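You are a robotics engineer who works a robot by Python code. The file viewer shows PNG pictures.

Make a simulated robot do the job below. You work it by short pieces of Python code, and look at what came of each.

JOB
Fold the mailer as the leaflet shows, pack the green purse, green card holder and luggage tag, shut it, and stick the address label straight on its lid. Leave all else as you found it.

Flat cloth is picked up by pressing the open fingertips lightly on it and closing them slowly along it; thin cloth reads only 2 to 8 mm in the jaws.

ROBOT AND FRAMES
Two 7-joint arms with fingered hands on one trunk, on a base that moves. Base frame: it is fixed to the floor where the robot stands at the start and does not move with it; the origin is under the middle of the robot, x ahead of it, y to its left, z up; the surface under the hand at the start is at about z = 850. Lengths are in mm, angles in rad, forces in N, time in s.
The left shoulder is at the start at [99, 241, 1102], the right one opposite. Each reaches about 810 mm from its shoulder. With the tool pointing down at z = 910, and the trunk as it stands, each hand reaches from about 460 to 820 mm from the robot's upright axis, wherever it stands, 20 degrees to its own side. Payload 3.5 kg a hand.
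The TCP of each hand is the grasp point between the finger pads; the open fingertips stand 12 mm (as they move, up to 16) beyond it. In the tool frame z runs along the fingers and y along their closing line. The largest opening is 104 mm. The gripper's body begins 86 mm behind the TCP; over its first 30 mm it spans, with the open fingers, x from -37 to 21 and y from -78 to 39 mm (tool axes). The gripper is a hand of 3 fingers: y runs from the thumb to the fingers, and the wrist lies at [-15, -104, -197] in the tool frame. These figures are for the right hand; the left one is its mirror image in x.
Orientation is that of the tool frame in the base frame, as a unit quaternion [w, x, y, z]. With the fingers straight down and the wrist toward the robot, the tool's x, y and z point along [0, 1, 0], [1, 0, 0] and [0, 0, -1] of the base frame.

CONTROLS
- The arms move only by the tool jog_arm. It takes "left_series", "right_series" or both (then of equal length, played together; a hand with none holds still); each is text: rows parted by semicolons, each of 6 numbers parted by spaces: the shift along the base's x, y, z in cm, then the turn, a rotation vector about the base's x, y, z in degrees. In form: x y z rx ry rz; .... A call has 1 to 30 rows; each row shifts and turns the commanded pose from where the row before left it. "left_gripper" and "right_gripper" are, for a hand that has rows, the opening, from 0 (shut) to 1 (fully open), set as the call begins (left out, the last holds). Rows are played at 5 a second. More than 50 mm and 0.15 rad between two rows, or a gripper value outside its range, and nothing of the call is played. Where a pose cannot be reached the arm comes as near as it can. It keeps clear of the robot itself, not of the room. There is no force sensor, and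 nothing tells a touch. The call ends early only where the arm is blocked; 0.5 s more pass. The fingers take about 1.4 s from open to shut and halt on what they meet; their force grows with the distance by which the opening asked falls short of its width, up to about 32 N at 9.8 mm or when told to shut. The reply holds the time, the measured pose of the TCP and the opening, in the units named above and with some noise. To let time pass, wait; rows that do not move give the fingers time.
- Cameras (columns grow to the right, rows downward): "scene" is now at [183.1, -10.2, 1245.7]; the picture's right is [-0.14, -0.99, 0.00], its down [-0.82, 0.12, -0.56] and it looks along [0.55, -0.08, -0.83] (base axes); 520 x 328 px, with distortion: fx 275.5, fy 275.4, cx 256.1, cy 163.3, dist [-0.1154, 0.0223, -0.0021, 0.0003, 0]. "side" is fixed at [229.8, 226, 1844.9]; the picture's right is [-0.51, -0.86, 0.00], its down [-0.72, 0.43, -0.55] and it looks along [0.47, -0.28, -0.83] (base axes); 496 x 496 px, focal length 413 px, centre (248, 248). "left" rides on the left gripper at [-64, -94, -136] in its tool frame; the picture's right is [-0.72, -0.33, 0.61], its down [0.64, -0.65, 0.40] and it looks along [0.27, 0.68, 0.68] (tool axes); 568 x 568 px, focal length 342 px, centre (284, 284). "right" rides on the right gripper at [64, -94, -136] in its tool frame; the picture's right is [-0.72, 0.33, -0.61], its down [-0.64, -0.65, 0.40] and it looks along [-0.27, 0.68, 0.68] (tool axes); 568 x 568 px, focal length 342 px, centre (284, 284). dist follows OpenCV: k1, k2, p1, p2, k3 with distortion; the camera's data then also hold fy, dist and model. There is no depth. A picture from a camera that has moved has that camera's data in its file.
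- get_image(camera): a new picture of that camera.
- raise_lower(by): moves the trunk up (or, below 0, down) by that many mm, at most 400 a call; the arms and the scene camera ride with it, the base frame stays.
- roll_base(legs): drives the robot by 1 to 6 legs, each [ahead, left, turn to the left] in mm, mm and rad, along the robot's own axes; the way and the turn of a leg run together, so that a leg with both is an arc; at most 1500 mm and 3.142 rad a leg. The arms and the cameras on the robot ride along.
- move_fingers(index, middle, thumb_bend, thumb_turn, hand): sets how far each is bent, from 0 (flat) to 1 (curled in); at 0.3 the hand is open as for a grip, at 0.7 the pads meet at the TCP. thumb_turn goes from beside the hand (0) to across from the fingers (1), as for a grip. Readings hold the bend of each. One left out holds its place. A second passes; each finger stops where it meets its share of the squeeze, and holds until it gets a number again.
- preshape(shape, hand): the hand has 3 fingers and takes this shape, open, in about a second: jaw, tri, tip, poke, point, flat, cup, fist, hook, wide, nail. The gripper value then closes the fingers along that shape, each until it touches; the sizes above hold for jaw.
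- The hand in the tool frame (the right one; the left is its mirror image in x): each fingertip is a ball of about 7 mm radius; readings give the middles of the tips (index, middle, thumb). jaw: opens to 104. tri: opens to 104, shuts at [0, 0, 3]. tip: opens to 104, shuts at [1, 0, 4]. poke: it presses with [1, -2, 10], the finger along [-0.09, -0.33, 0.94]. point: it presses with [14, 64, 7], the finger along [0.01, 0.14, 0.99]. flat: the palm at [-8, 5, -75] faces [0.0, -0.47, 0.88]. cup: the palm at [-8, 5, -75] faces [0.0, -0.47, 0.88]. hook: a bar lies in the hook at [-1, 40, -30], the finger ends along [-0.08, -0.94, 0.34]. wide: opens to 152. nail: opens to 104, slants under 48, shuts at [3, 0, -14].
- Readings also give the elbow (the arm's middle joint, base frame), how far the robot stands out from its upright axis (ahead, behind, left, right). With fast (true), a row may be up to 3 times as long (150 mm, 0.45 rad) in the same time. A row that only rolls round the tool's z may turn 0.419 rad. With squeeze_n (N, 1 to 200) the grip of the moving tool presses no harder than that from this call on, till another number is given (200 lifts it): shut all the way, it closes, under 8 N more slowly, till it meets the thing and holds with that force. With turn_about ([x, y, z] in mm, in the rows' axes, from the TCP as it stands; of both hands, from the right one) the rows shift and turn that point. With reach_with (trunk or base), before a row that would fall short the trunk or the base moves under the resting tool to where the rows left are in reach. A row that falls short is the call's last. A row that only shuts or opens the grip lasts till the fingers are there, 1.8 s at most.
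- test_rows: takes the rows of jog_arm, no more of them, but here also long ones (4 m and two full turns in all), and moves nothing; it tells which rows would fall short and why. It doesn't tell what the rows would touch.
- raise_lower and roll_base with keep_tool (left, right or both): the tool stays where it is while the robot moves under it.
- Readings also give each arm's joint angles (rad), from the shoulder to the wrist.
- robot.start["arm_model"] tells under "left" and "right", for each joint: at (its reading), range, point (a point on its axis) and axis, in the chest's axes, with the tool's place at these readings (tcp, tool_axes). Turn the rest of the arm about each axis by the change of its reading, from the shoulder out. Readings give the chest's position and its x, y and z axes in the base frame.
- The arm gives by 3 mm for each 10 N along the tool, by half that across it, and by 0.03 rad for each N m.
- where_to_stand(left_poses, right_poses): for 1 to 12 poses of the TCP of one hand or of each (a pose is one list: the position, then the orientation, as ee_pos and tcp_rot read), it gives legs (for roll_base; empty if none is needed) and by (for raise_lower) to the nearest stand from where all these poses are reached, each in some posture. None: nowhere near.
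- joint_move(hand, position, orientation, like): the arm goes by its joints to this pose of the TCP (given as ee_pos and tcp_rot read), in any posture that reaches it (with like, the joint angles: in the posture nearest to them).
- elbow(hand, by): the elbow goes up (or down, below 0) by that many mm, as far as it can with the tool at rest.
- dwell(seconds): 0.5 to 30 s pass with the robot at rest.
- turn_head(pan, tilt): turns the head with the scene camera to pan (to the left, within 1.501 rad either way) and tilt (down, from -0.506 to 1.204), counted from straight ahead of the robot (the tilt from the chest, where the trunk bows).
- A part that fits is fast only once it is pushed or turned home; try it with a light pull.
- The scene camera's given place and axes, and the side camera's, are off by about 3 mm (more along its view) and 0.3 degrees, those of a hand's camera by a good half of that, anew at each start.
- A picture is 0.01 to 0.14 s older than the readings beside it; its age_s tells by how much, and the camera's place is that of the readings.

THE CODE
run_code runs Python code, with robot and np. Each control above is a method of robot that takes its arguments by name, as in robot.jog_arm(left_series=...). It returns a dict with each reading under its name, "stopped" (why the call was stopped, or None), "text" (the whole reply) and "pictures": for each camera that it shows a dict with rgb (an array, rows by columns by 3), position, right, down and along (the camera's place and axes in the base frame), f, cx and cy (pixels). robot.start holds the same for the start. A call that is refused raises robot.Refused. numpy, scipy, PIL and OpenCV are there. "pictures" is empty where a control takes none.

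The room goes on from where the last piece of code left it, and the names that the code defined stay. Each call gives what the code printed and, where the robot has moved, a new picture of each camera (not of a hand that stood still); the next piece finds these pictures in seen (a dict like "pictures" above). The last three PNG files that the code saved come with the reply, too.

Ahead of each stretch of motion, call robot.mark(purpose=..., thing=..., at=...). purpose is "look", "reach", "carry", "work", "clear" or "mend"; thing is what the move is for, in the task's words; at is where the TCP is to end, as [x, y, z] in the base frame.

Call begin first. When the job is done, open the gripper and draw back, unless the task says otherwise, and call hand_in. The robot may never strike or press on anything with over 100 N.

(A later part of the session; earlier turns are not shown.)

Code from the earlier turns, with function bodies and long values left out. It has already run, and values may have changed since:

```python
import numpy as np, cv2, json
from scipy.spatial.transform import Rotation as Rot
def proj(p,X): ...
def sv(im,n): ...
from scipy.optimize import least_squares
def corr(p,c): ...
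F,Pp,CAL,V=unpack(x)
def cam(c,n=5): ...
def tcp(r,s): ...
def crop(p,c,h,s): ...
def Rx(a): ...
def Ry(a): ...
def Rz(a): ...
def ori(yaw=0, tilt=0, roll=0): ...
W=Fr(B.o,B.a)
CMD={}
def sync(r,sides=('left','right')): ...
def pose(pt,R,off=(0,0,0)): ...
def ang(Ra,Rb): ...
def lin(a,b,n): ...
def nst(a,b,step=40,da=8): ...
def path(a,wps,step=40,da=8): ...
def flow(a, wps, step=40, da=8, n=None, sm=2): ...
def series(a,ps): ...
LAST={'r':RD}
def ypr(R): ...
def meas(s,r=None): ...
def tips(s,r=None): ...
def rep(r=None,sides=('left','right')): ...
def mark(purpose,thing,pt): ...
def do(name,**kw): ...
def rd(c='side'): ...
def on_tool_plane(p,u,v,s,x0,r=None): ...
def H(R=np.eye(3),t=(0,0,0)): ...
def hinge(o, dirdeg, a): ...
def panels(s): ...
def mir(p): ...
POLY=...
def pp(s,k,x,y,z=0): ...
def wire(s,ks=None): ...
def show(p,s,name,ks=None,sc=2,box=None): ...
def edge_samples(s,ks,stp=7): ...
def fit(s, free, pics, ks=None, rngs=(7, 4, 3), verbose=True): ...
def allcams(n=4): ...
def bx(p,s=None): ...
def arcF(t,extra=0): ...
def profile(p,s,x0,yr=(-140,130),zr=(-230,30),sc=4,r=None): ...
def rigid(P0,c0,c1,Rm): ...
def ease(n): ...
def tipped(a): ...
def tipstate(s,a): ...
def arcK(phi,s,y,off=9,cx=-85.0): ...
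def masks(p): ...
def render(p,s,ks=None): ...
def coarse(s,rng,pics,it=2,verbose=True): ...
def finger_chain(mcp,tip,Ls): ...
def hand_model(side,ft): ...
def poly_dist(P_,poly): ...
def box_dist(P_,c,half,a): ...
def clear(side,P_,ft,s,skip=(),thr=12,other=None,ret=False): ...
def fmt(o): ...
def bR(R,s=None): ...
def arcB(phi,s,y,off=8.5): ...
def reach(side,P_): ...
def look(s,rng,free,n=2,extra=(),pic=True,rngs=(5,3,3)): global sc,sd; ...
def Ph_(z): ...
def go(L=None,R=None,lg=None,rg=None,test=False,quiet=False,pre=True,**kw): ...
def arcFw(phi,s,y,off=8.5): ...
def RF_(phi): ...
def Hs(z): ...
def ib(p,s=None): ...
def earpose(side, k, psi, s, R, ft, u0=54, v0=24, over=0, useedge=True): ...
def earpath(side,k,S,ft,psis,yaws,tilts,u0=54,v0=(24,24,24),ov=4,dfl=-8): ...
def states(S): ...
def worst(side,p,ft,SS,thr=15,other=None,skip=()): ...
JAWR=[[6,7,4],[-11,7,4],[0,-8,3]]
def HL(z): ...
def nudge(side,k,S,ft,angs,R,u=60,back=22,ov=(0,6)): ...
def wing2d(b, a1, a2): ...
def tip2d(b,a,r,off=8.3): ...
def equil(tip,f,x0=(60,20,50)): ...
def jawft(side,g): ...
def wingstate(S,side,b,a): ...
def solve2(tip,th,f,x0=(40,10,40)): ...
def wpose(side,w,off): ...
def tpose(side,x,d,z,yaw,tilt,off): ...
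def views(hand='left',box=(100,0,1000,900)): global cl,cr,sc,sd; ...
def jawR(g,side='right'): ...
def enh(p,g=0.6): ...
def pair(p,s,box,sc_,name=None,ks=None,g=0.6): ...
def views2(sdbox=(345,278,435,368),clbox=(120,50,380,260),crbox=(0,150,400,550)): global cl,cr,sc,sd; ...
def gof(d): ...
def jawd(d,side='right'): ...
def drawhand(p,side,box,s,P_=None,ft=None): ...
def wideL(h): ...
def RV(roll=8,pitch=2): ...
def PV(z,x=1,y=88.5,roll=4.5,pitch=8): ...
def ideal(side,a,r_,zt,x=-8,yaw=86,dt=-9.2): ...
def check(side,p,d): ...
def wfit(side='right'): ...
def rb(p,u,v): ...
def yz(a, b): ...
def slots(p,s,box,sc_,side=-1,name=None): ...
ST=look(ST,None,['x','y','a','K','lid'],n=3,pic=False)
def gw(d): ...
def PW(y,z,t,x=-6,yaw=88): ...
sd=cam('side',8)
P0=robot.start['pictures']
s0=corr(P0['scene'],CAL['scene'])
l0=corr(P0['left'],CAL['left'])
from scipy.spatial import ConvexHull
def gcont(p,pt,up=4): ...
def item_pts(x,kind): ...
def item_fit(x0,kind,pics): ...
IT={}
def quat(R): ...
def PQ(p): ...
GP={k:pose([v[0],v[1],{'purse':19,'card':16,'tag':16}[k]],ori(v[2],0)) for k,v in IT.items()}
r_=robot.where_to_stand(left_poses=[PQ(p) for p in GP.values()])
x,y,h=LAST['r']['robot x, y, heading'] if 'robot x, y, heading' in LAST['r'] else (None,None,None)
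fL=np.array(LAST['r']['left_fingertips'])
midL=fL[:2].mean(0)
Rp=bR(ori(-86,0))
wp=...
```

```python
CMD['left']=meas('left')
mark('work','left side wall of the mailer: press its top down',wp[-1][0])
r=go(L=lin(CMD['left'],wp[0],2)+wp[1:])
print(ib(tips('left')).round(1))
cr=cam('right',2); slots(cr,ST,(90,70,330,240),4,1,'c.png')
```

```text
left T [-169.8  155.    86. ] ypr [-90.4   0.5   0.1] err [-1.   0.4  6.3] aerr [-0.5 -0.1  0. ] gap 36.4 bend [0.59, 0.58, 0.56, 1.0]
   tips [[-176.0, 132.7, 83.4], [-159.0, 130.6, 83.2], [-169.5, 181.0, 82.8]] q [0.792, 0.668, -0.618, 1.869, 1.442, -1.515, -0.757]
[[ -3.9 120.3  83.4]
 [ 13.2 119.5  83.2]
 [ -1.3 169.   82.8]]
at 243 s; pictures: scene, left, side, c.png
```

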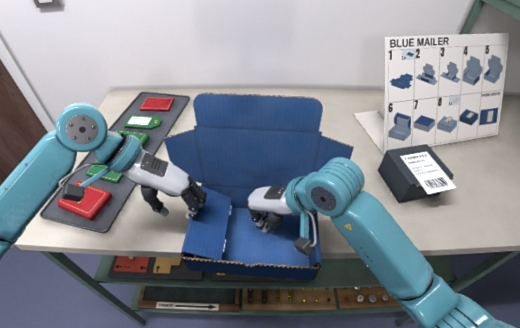

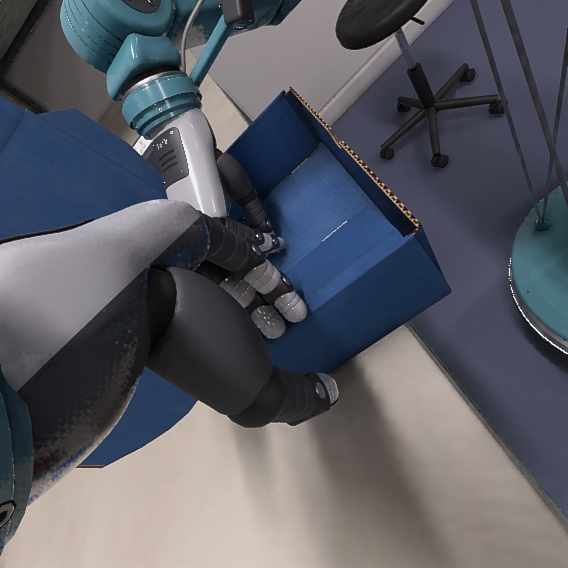

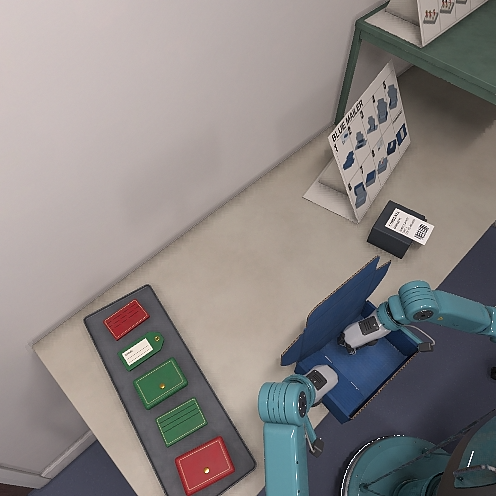

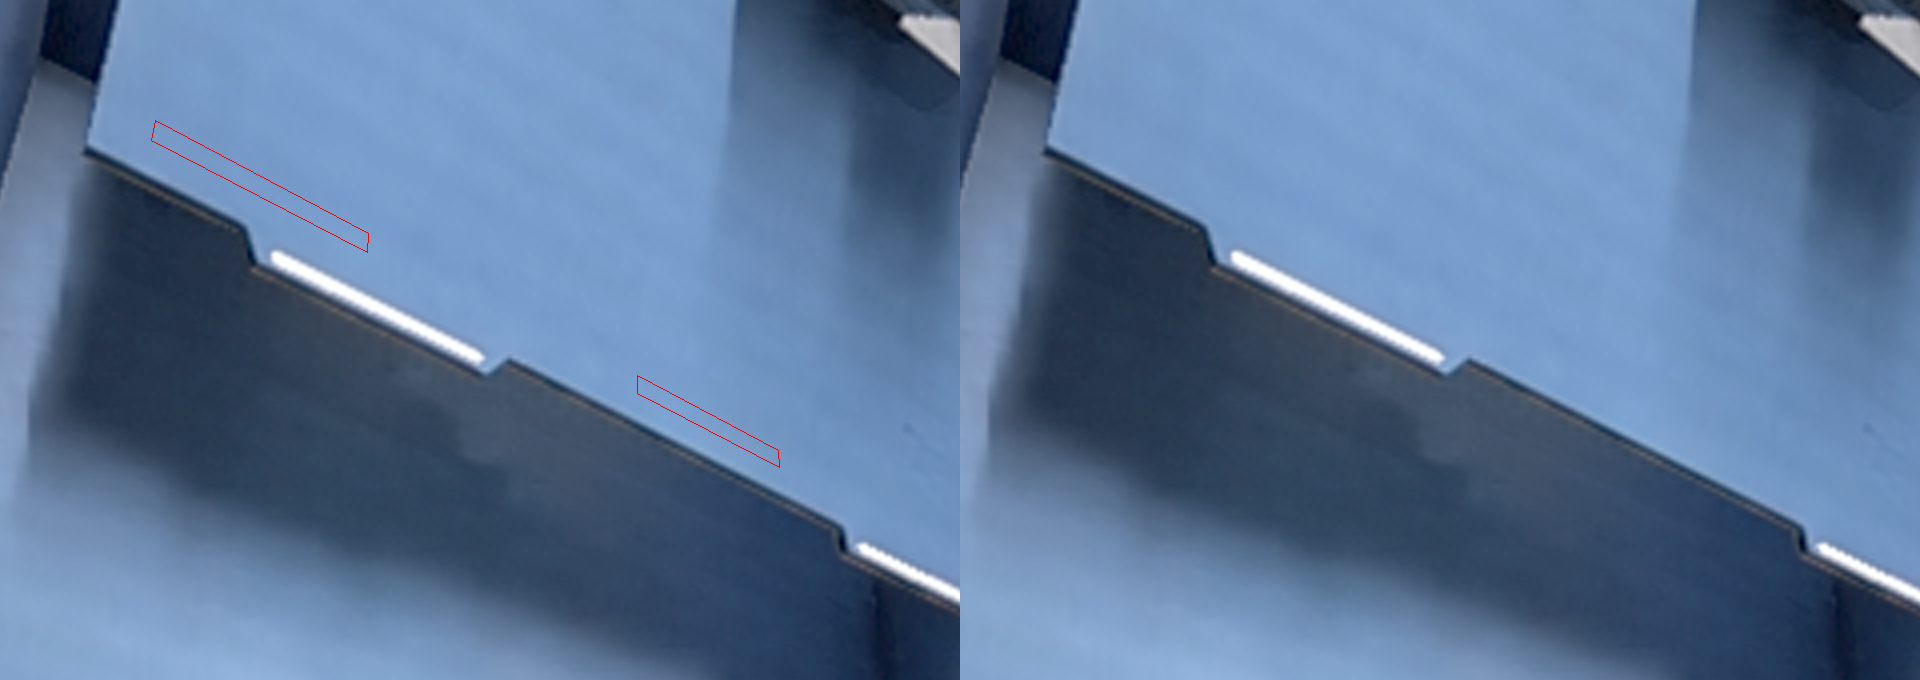

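```python
sc=cam('scene',3); sd=cam('side',3); cl=cam('left',2); cr=cam('right',2)
S2=wingstate(ST,'left',90,112)
S3=fit(S2,['x','y','a','K','lid','F','oL'],[sc,sd,cl],ks=['base','F','K','lid','tuck','lL','lR','oL','oR'],rngs=(6,4,3))
pair(sc,S3,(150,140,350,300),4,'a.png'); pair(cl,S3,(180,60,480,400),3,'b.png'); pair(cr,S3,(0,0,460,400),2,'c.png')
```

```text
266 medres 0.31 {'x': '-189.2+-0.3', 'y': '12.8+-0.1', 'a': '-4.2+-0.1', 'K': '80.1+-0.4', 'lid': '5.7+-0.6', 'F': '92.8+-0.3', 'oL': '90.4+-0.3'}
at 243 s; pictures: a.png, b.png, c.png
```

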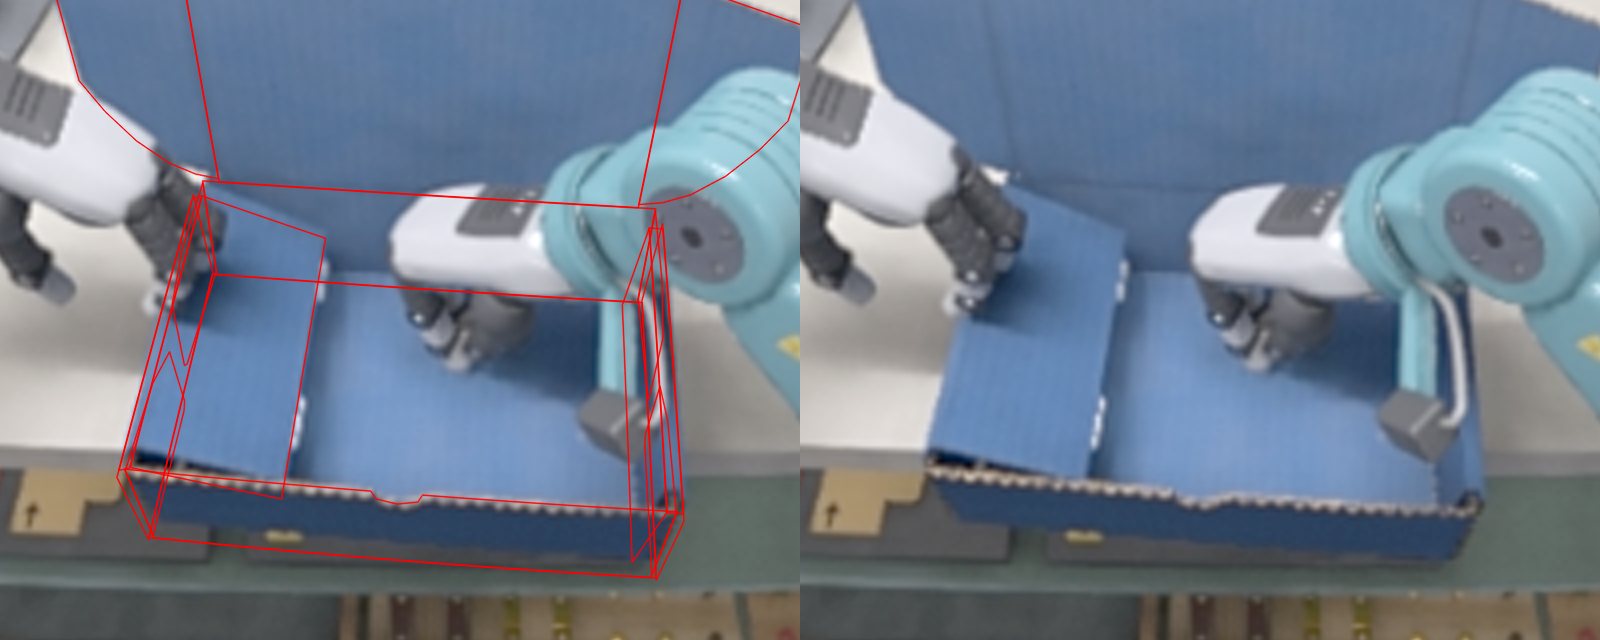

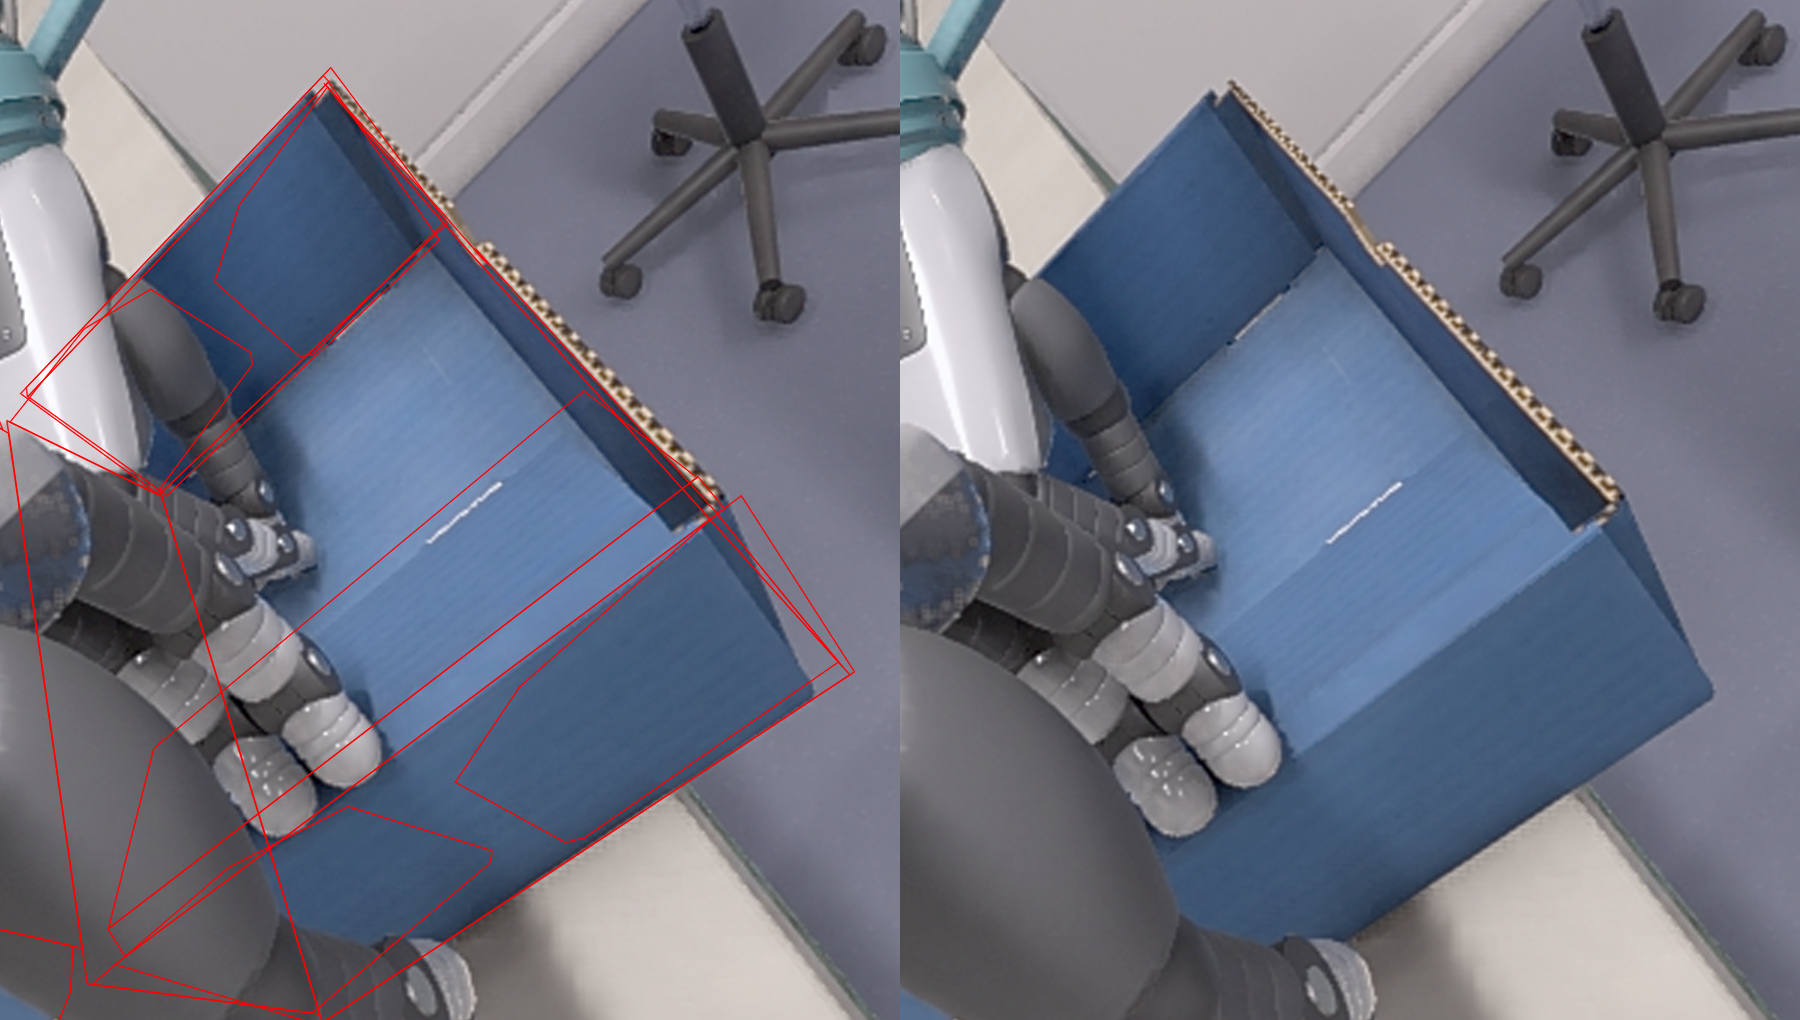

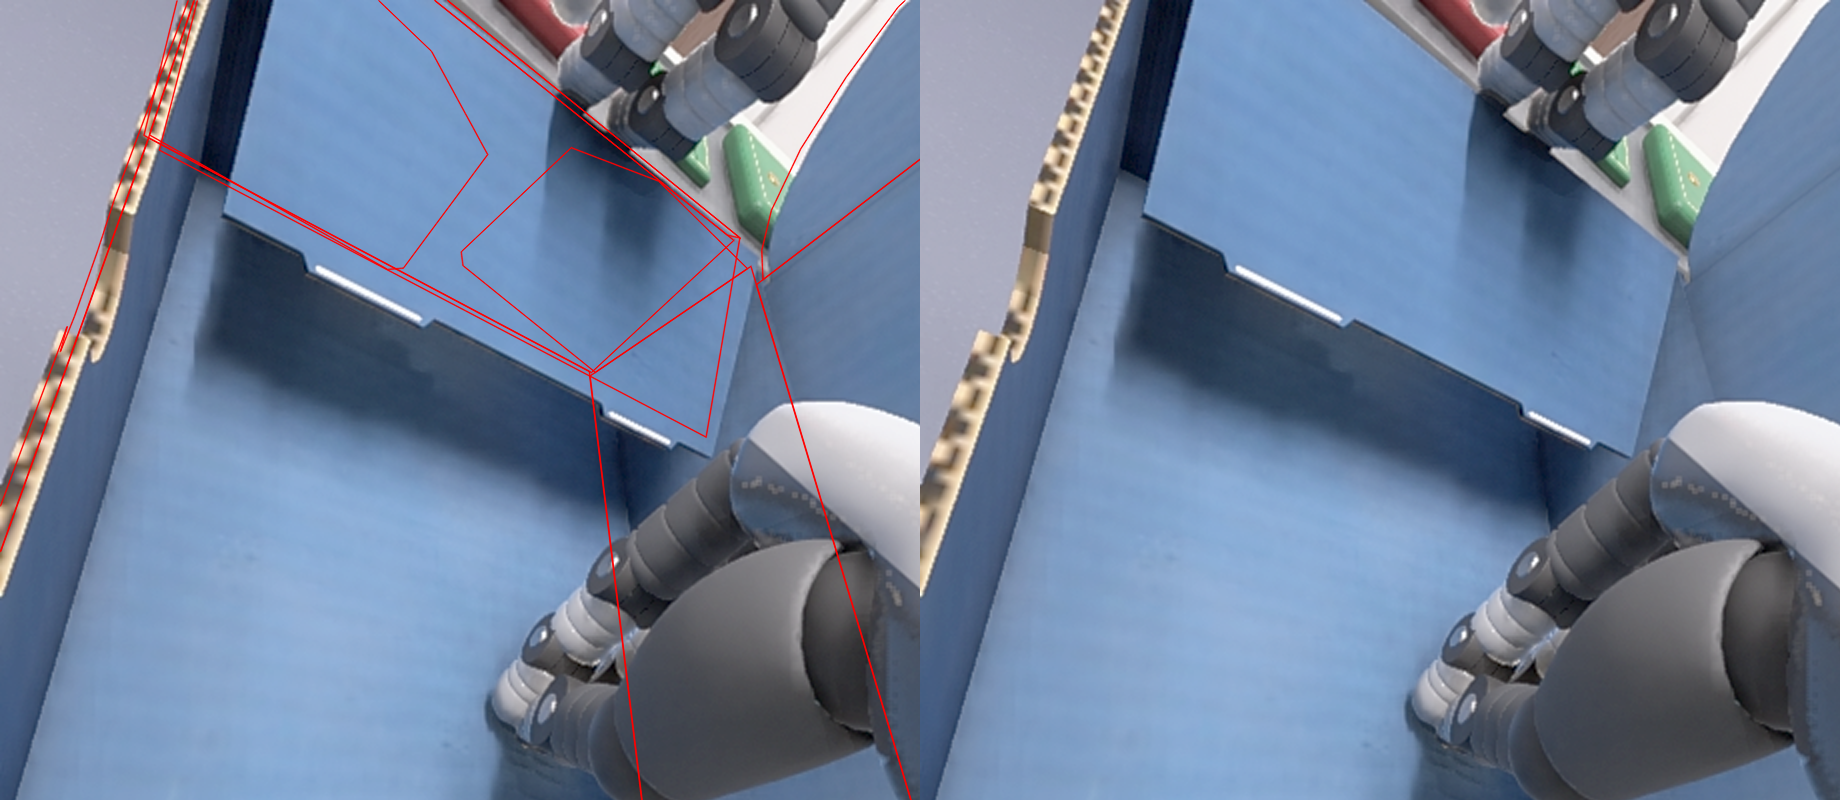

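```python
S3=fit(dict(S2,F=83),['K','lid','F','oL','oR'],[sc,sd,cl],ks=['base','F','K','lid','tuck','lL','lR','oL','oR'],rngs=(6,4,3))
print(POLY['FL'],POLY['F'])
cl=cam('left',8); sd=cam('side',8)
pair(cr,S3,(0,0,460,568),2,'a.png',ks=['base','F','K','oL','sL','iL','iR'])
slots(cl,ST,(225,110,345,235),8,-1,'b.png')
pair(sd,S3,(345,278,435,378),9,'c.png',ks=['base','F','K','oR','sR','iR'])
```

```text
265 medres 0.46 {'K': '85.7+-0.4', 'lid': '0.6+-0.6', 'F': '83.6+-0.6', 'oL': '90.4+-0.3', 'oR': '90.3+-0.4'}
[(0, 2.8), (68, 3.5), (71.7, 7), (71.7, 53.5), (46.5, 65.5), (0, 69.5)] [(0, -118.5), (71, -118.5), (71, -11), (64, -9), (60.5, 0), (64, 9), (71, 11), (71, 118.5), (0, 118.5)]
at 243 s; pictures: a.png, b.png, c.png
```

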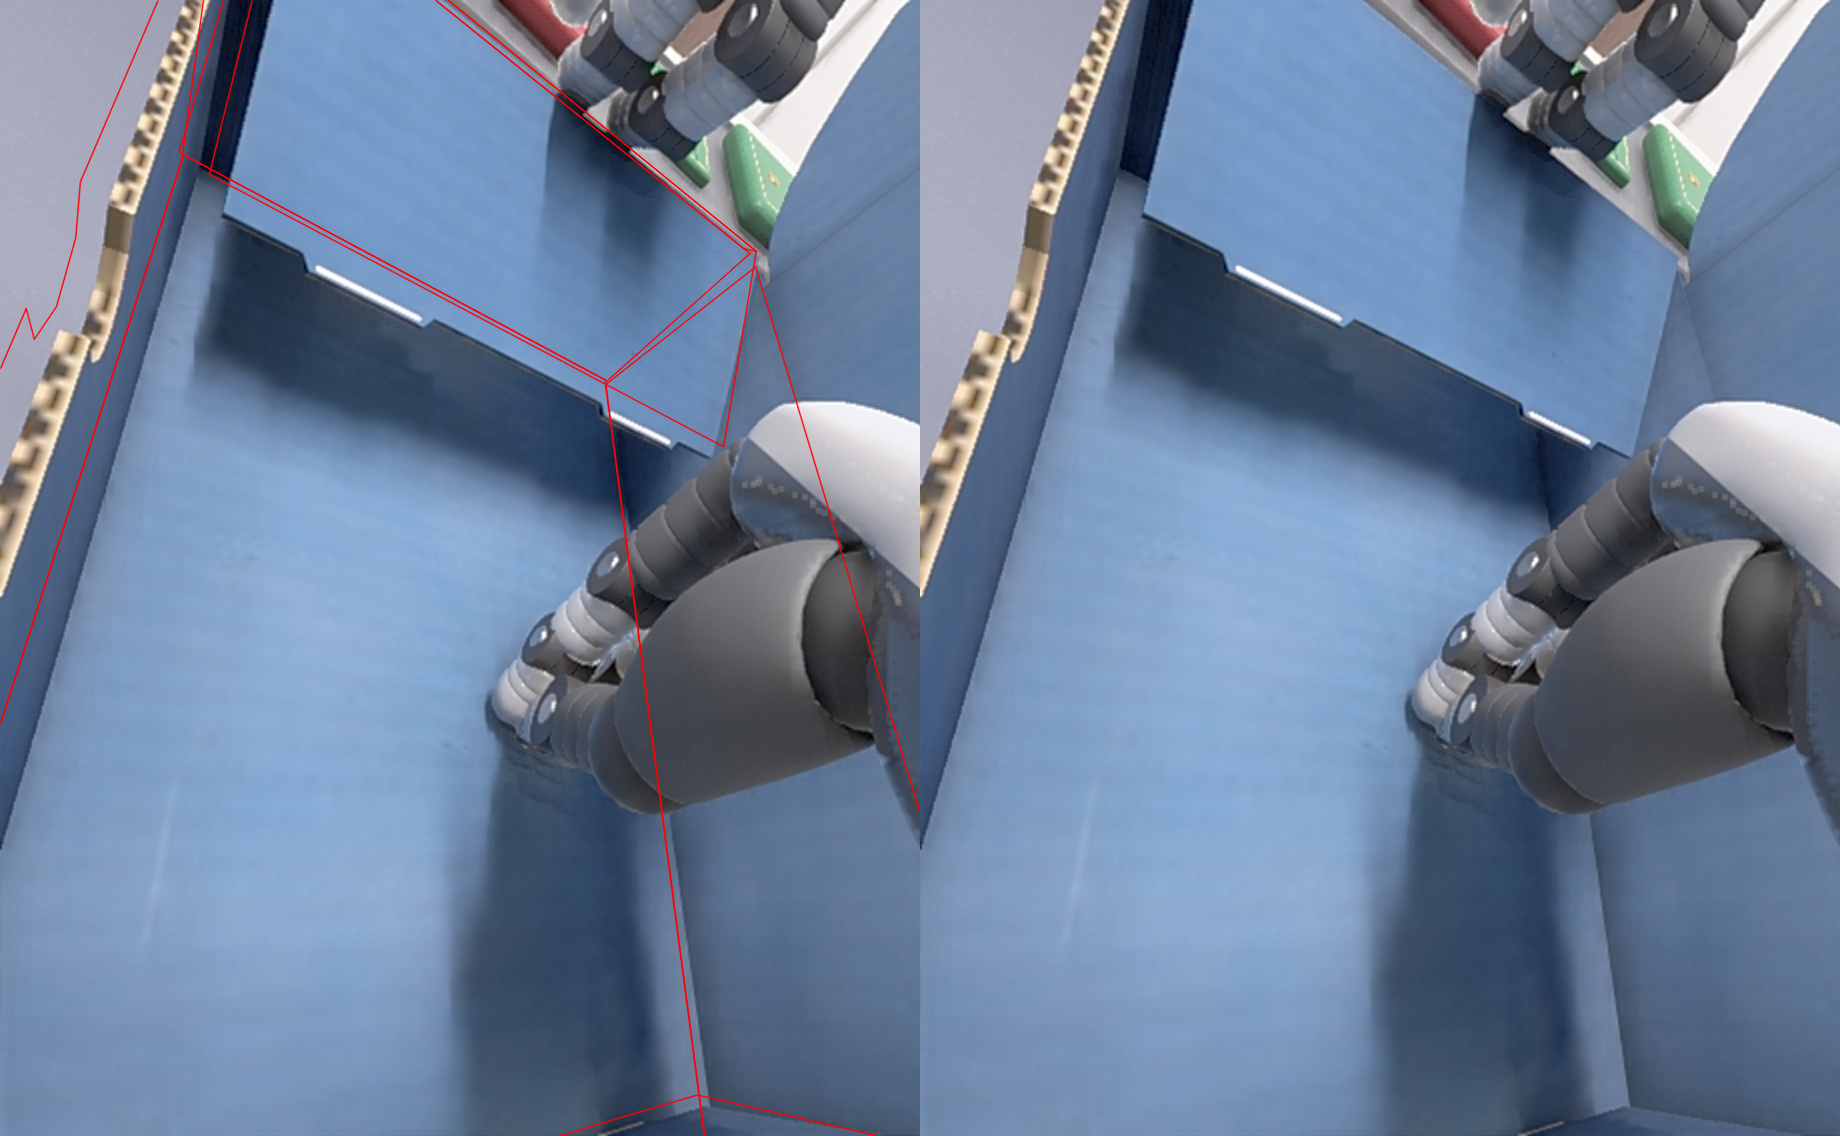

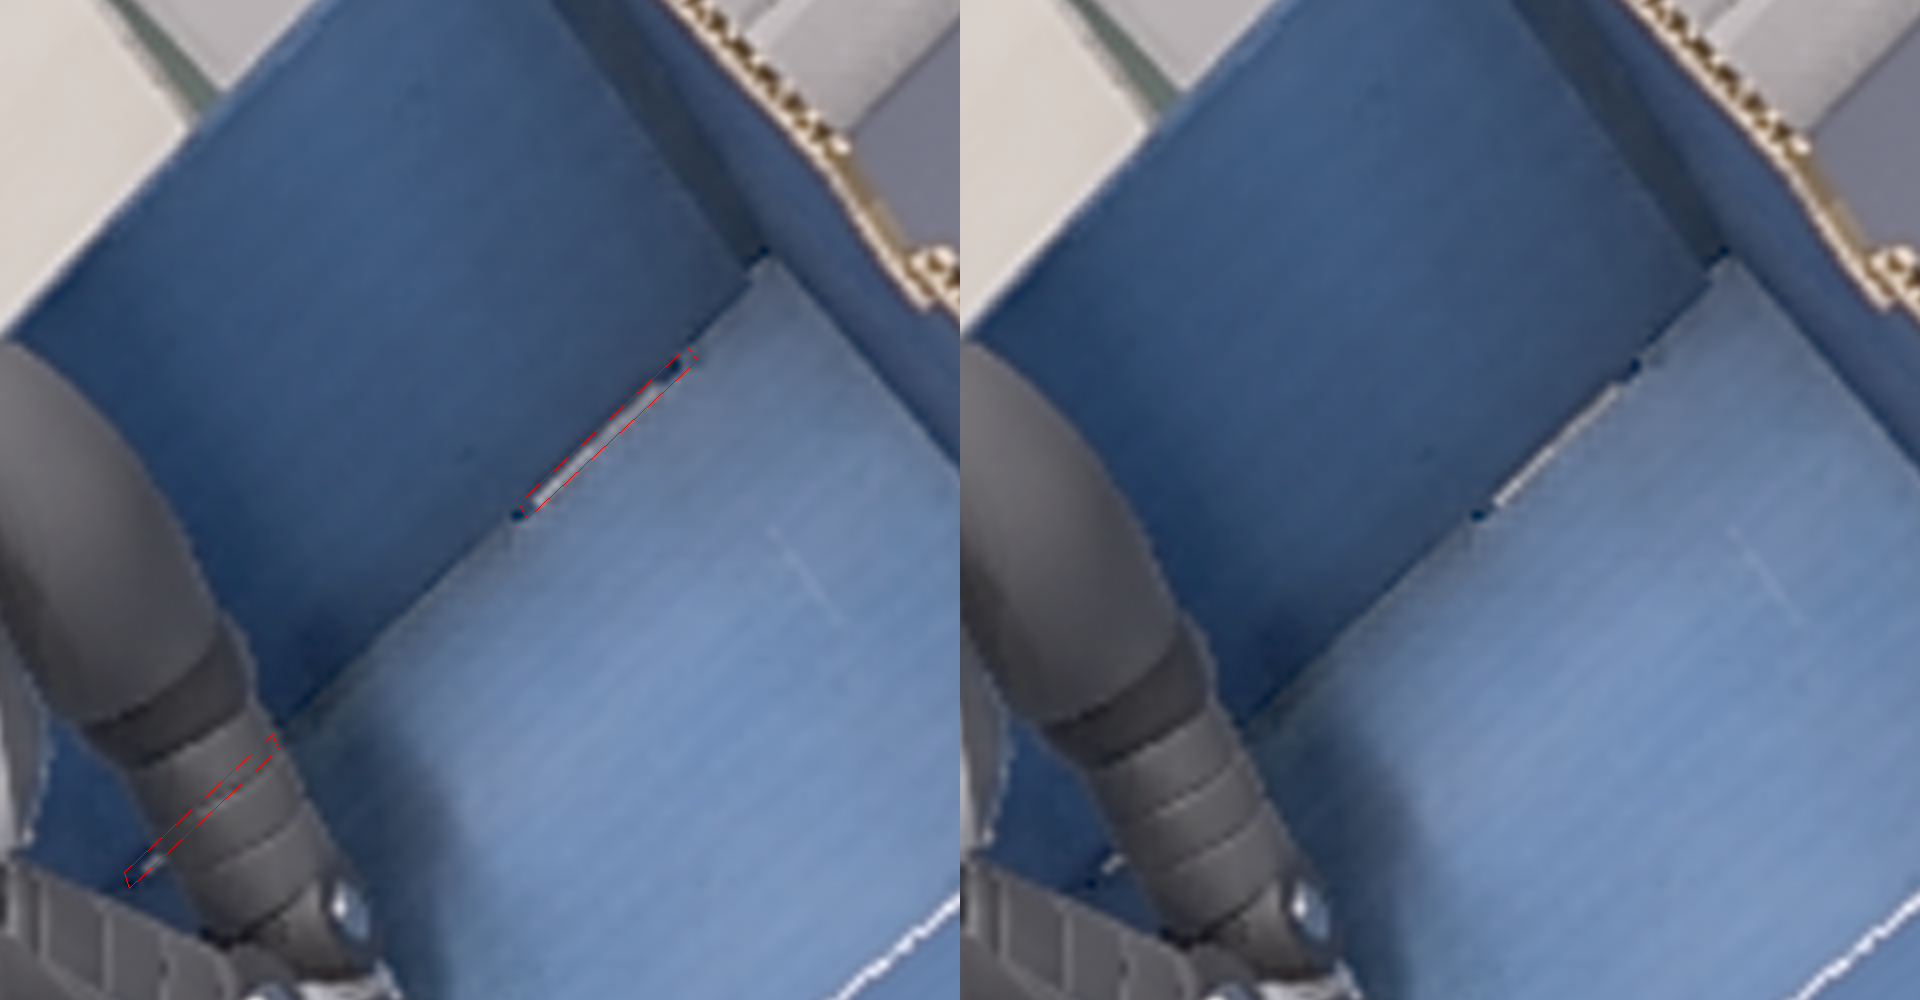

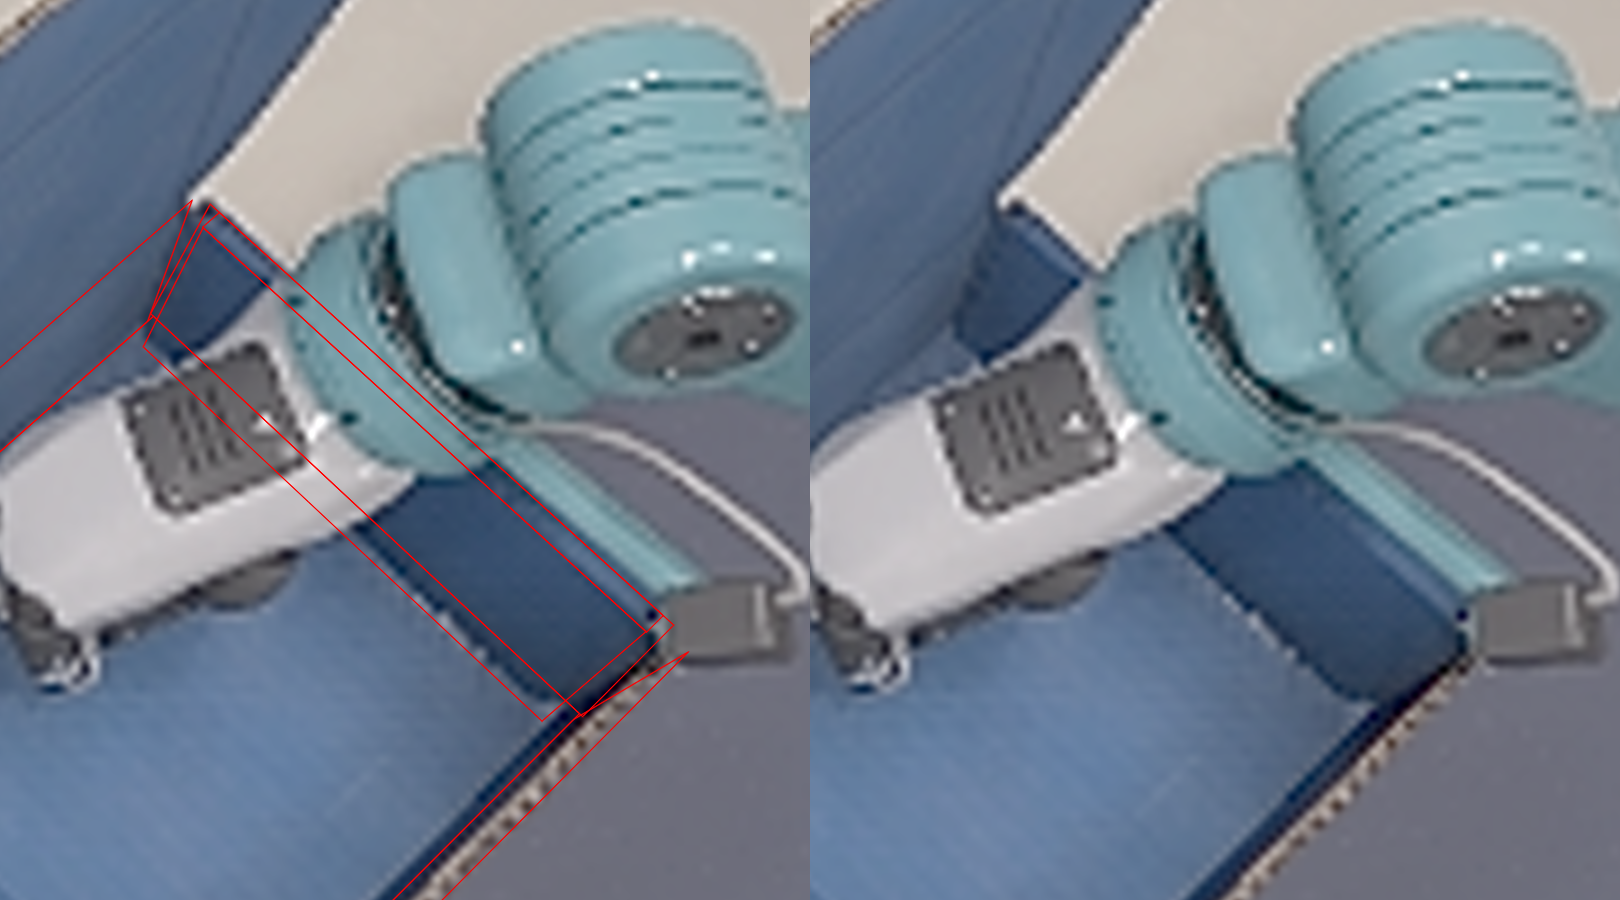

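```python
ST.update(x=-178.8,F=85,K=87,lid=0)
d=64; fj=jawd(d,'left'); fm=fj[:2].mean(0)
CMD['left']=(CMD['left'][0],CMD['left'][1])
C1=[tpose('left',0,12,87,86,7,fm),tpose('left',0,33,80,86,13,fm)]+[ideal('left',a_,r_,zt,dt=dt,x=-6,yaw=87)[0] for a_,r_,zt,dt in [(112,46,52,-9),(124,45,51,-8),(134,44,50,-7)]]
for p in C1[2:]: check('left',p,d)
mark('mend','left inner wall of the mailer: roll it in again',C1[-1][0])
r=go(L=C1,lg=gw(d))
b,a_=wfit('left'); print(ib(tips('left')).round(1))
S2=wingstate(ST,'left',b,a_)
cr=cam('right',1); cl=cam('left',1)
pair(cl,S2,(100,150,560,560),2,'b.png'); pair(cr,S2,(0,0,420,260),2,'c.png')
```

```text
tips [53. 67.] [-10.  52.] b,a,r 89 [113.  49.] sL/thtip:11.4
  tips [52. 58.] [-12.  51.] b,a,r 87 [123.  53.] sL/thtip:9.9 oL/thumb:10.7 sL/thumb:10.7
  tips [51. 51.] [-14.  50.] b,a,r 84 [130.  57.] sL/thtip:7.5 oL/thumb:7.7 sL/thumb:7.7
left T [-174.7  116.5   55.6] ypr [-91.5   1.2   0.3] err [0.4 1.7 1.5] aerr [ 0.3 -0.3  0. ] gap 42.1 bend [0.53, 0.52, 0.57, 1.0]
   tips [[-181.9, 87.4, 52.5], [-164.3, 86.6, 52.2], [-173.5, 139.5, 52.7]] q [0.757, 0.59, -0.688, 1.854, 1.353, -1.45, -0.754]
wing 90 [131.2  45.4]
[[ -9.   74.5  52.5]
 [  8.6  75.   52.2]
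 [ -4.6 127.1  52.7]]
at 245 s; pictures: scene, left, side, b.png, c.png
```

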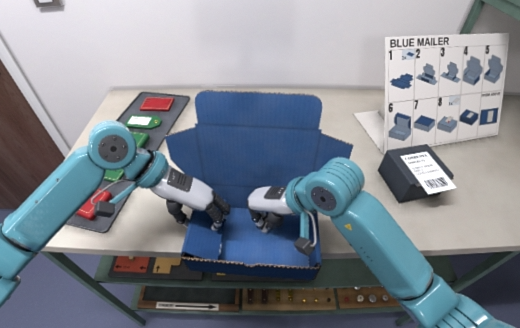

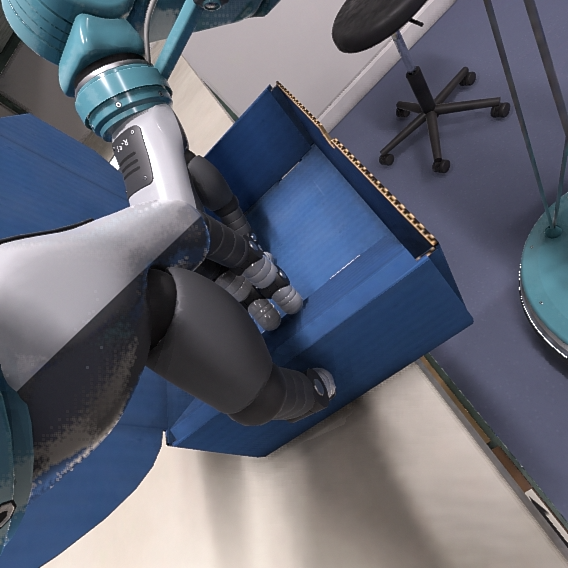

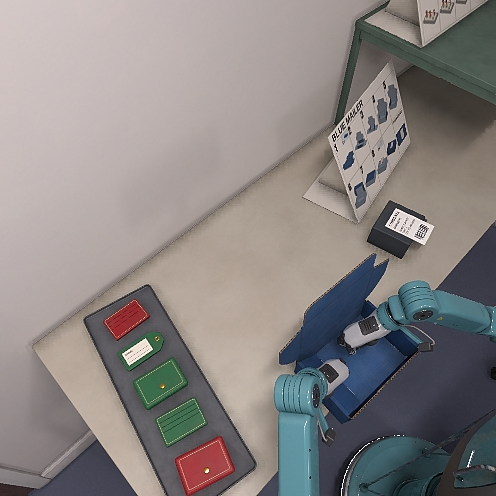

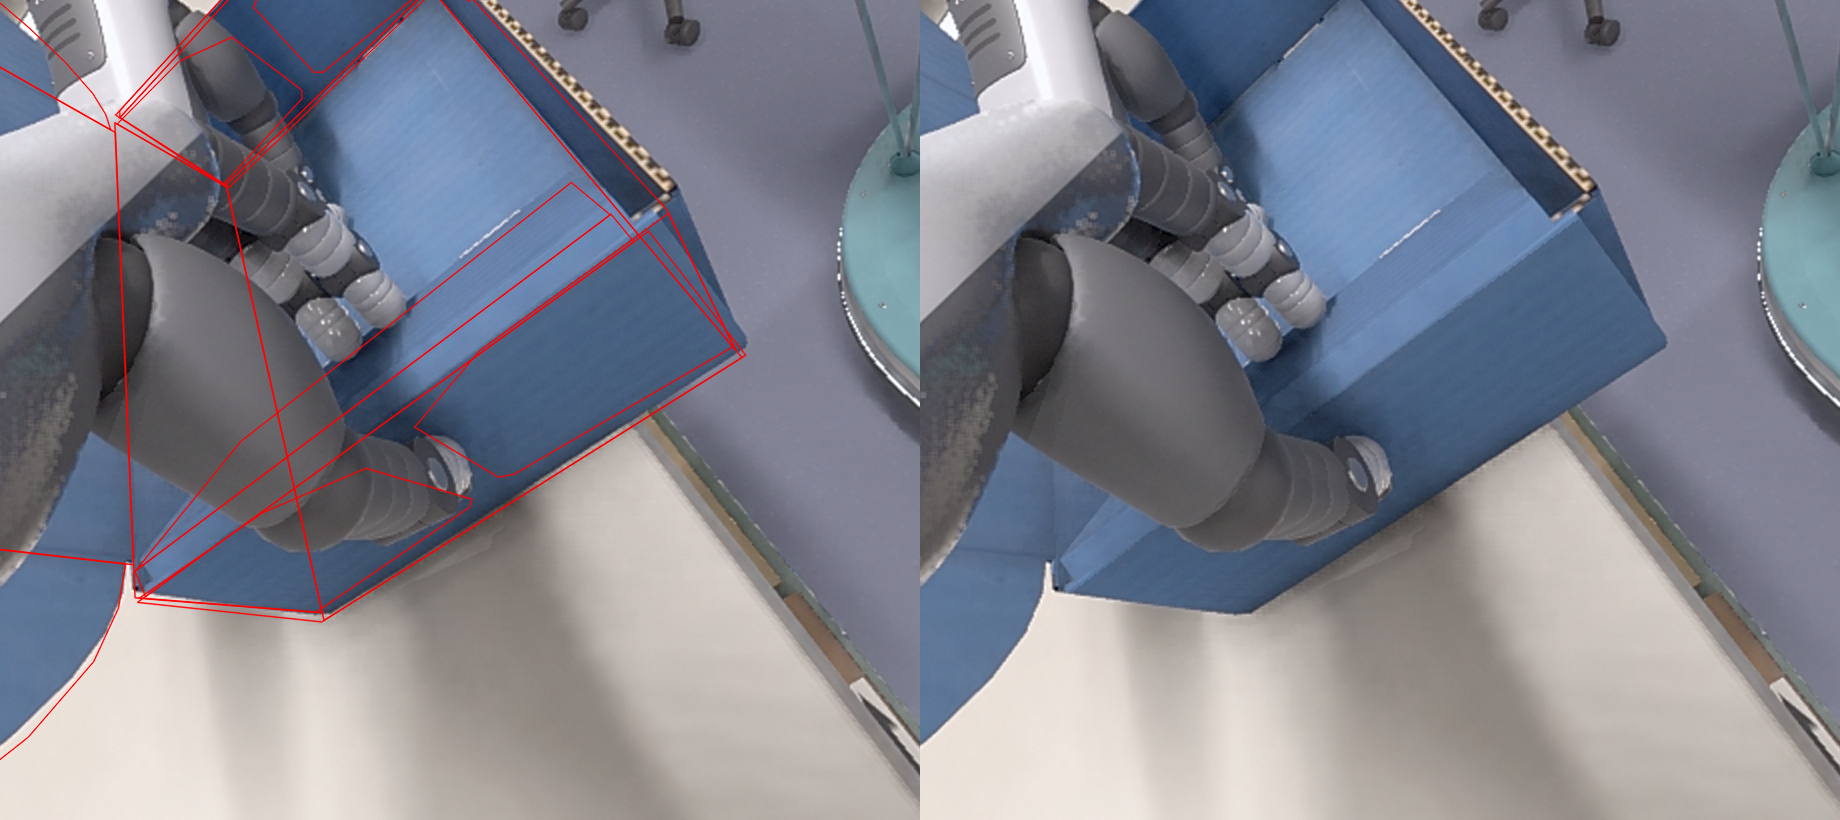

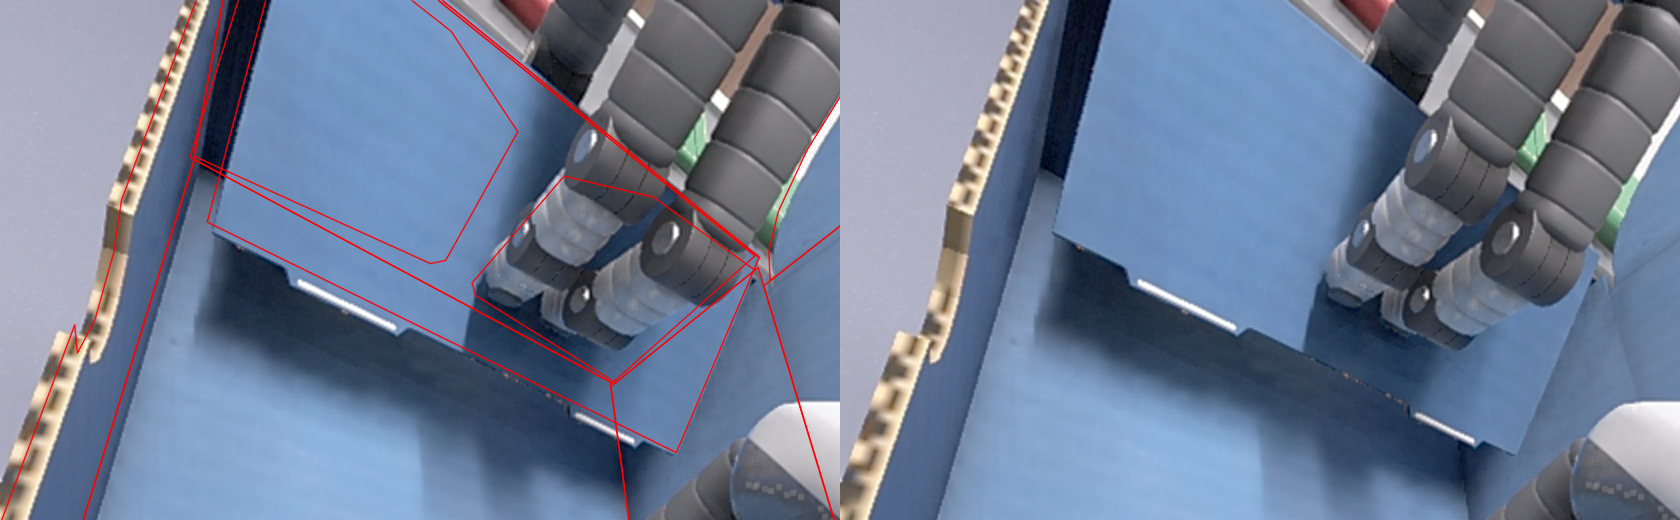

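```python
B2=[ideal('left',a_,r_,zt,dt=dt,x=-5,yaw=87)[0] for a_,r_,zt,dt in [(146,43,48,-8.5),(155,42,46,-7.5),(163,40,44,-6.5)]]
mark('mend','left inner wall of the mailer: press it out against the ears',PW(117,39,3)[0])
r=go(L=B2,lg=gw(47),quiet=True); wfit('left')
B3=[PW(112,42,-8,x=-4),PW(114.5,40,-5,x=-4),PW(116,39,-1,x=-4),PW(116.5,39,3,x=-4),PW(116.5,39,3,x=-4)]
r=go(L=B3,lg=0)
print(ib(tips('left')).round(1))
crA=cam('right',4); cl=cam('left',2); sc=cam('scene',2)
slots(crA,ST,(90,70,330,240),4,1,'c.png'); pair(cl,ST,(100,60,560,500),2,'b.png',ks=['base'])
```

```text
wing 90 [164.5  38.2]
left T [-174.2  133.5   42.1] ypr [-92.4   2.9   0.4] err [-0.6  4.6  3.1] aerr [ 0.1 -0.4  0.1] gap 15.1 bend [0.68, 0.67, 0.67, 1.0]
   tips [[-179.3, 120.8, 40.9], [-163.7, 118.8, 41.0], [-174.0, 138.5, 41.0]] q [0.719, 0.628, -0.667, 1.815, 1.403, -1.417, -0.857]
[[ -8.9 108.   40.9]
 [  6.7 107.2  41. ]
 [ -5.1 126.   41. ]]
at 248 s; pictures: scene, left, side, c.png, b.png
```

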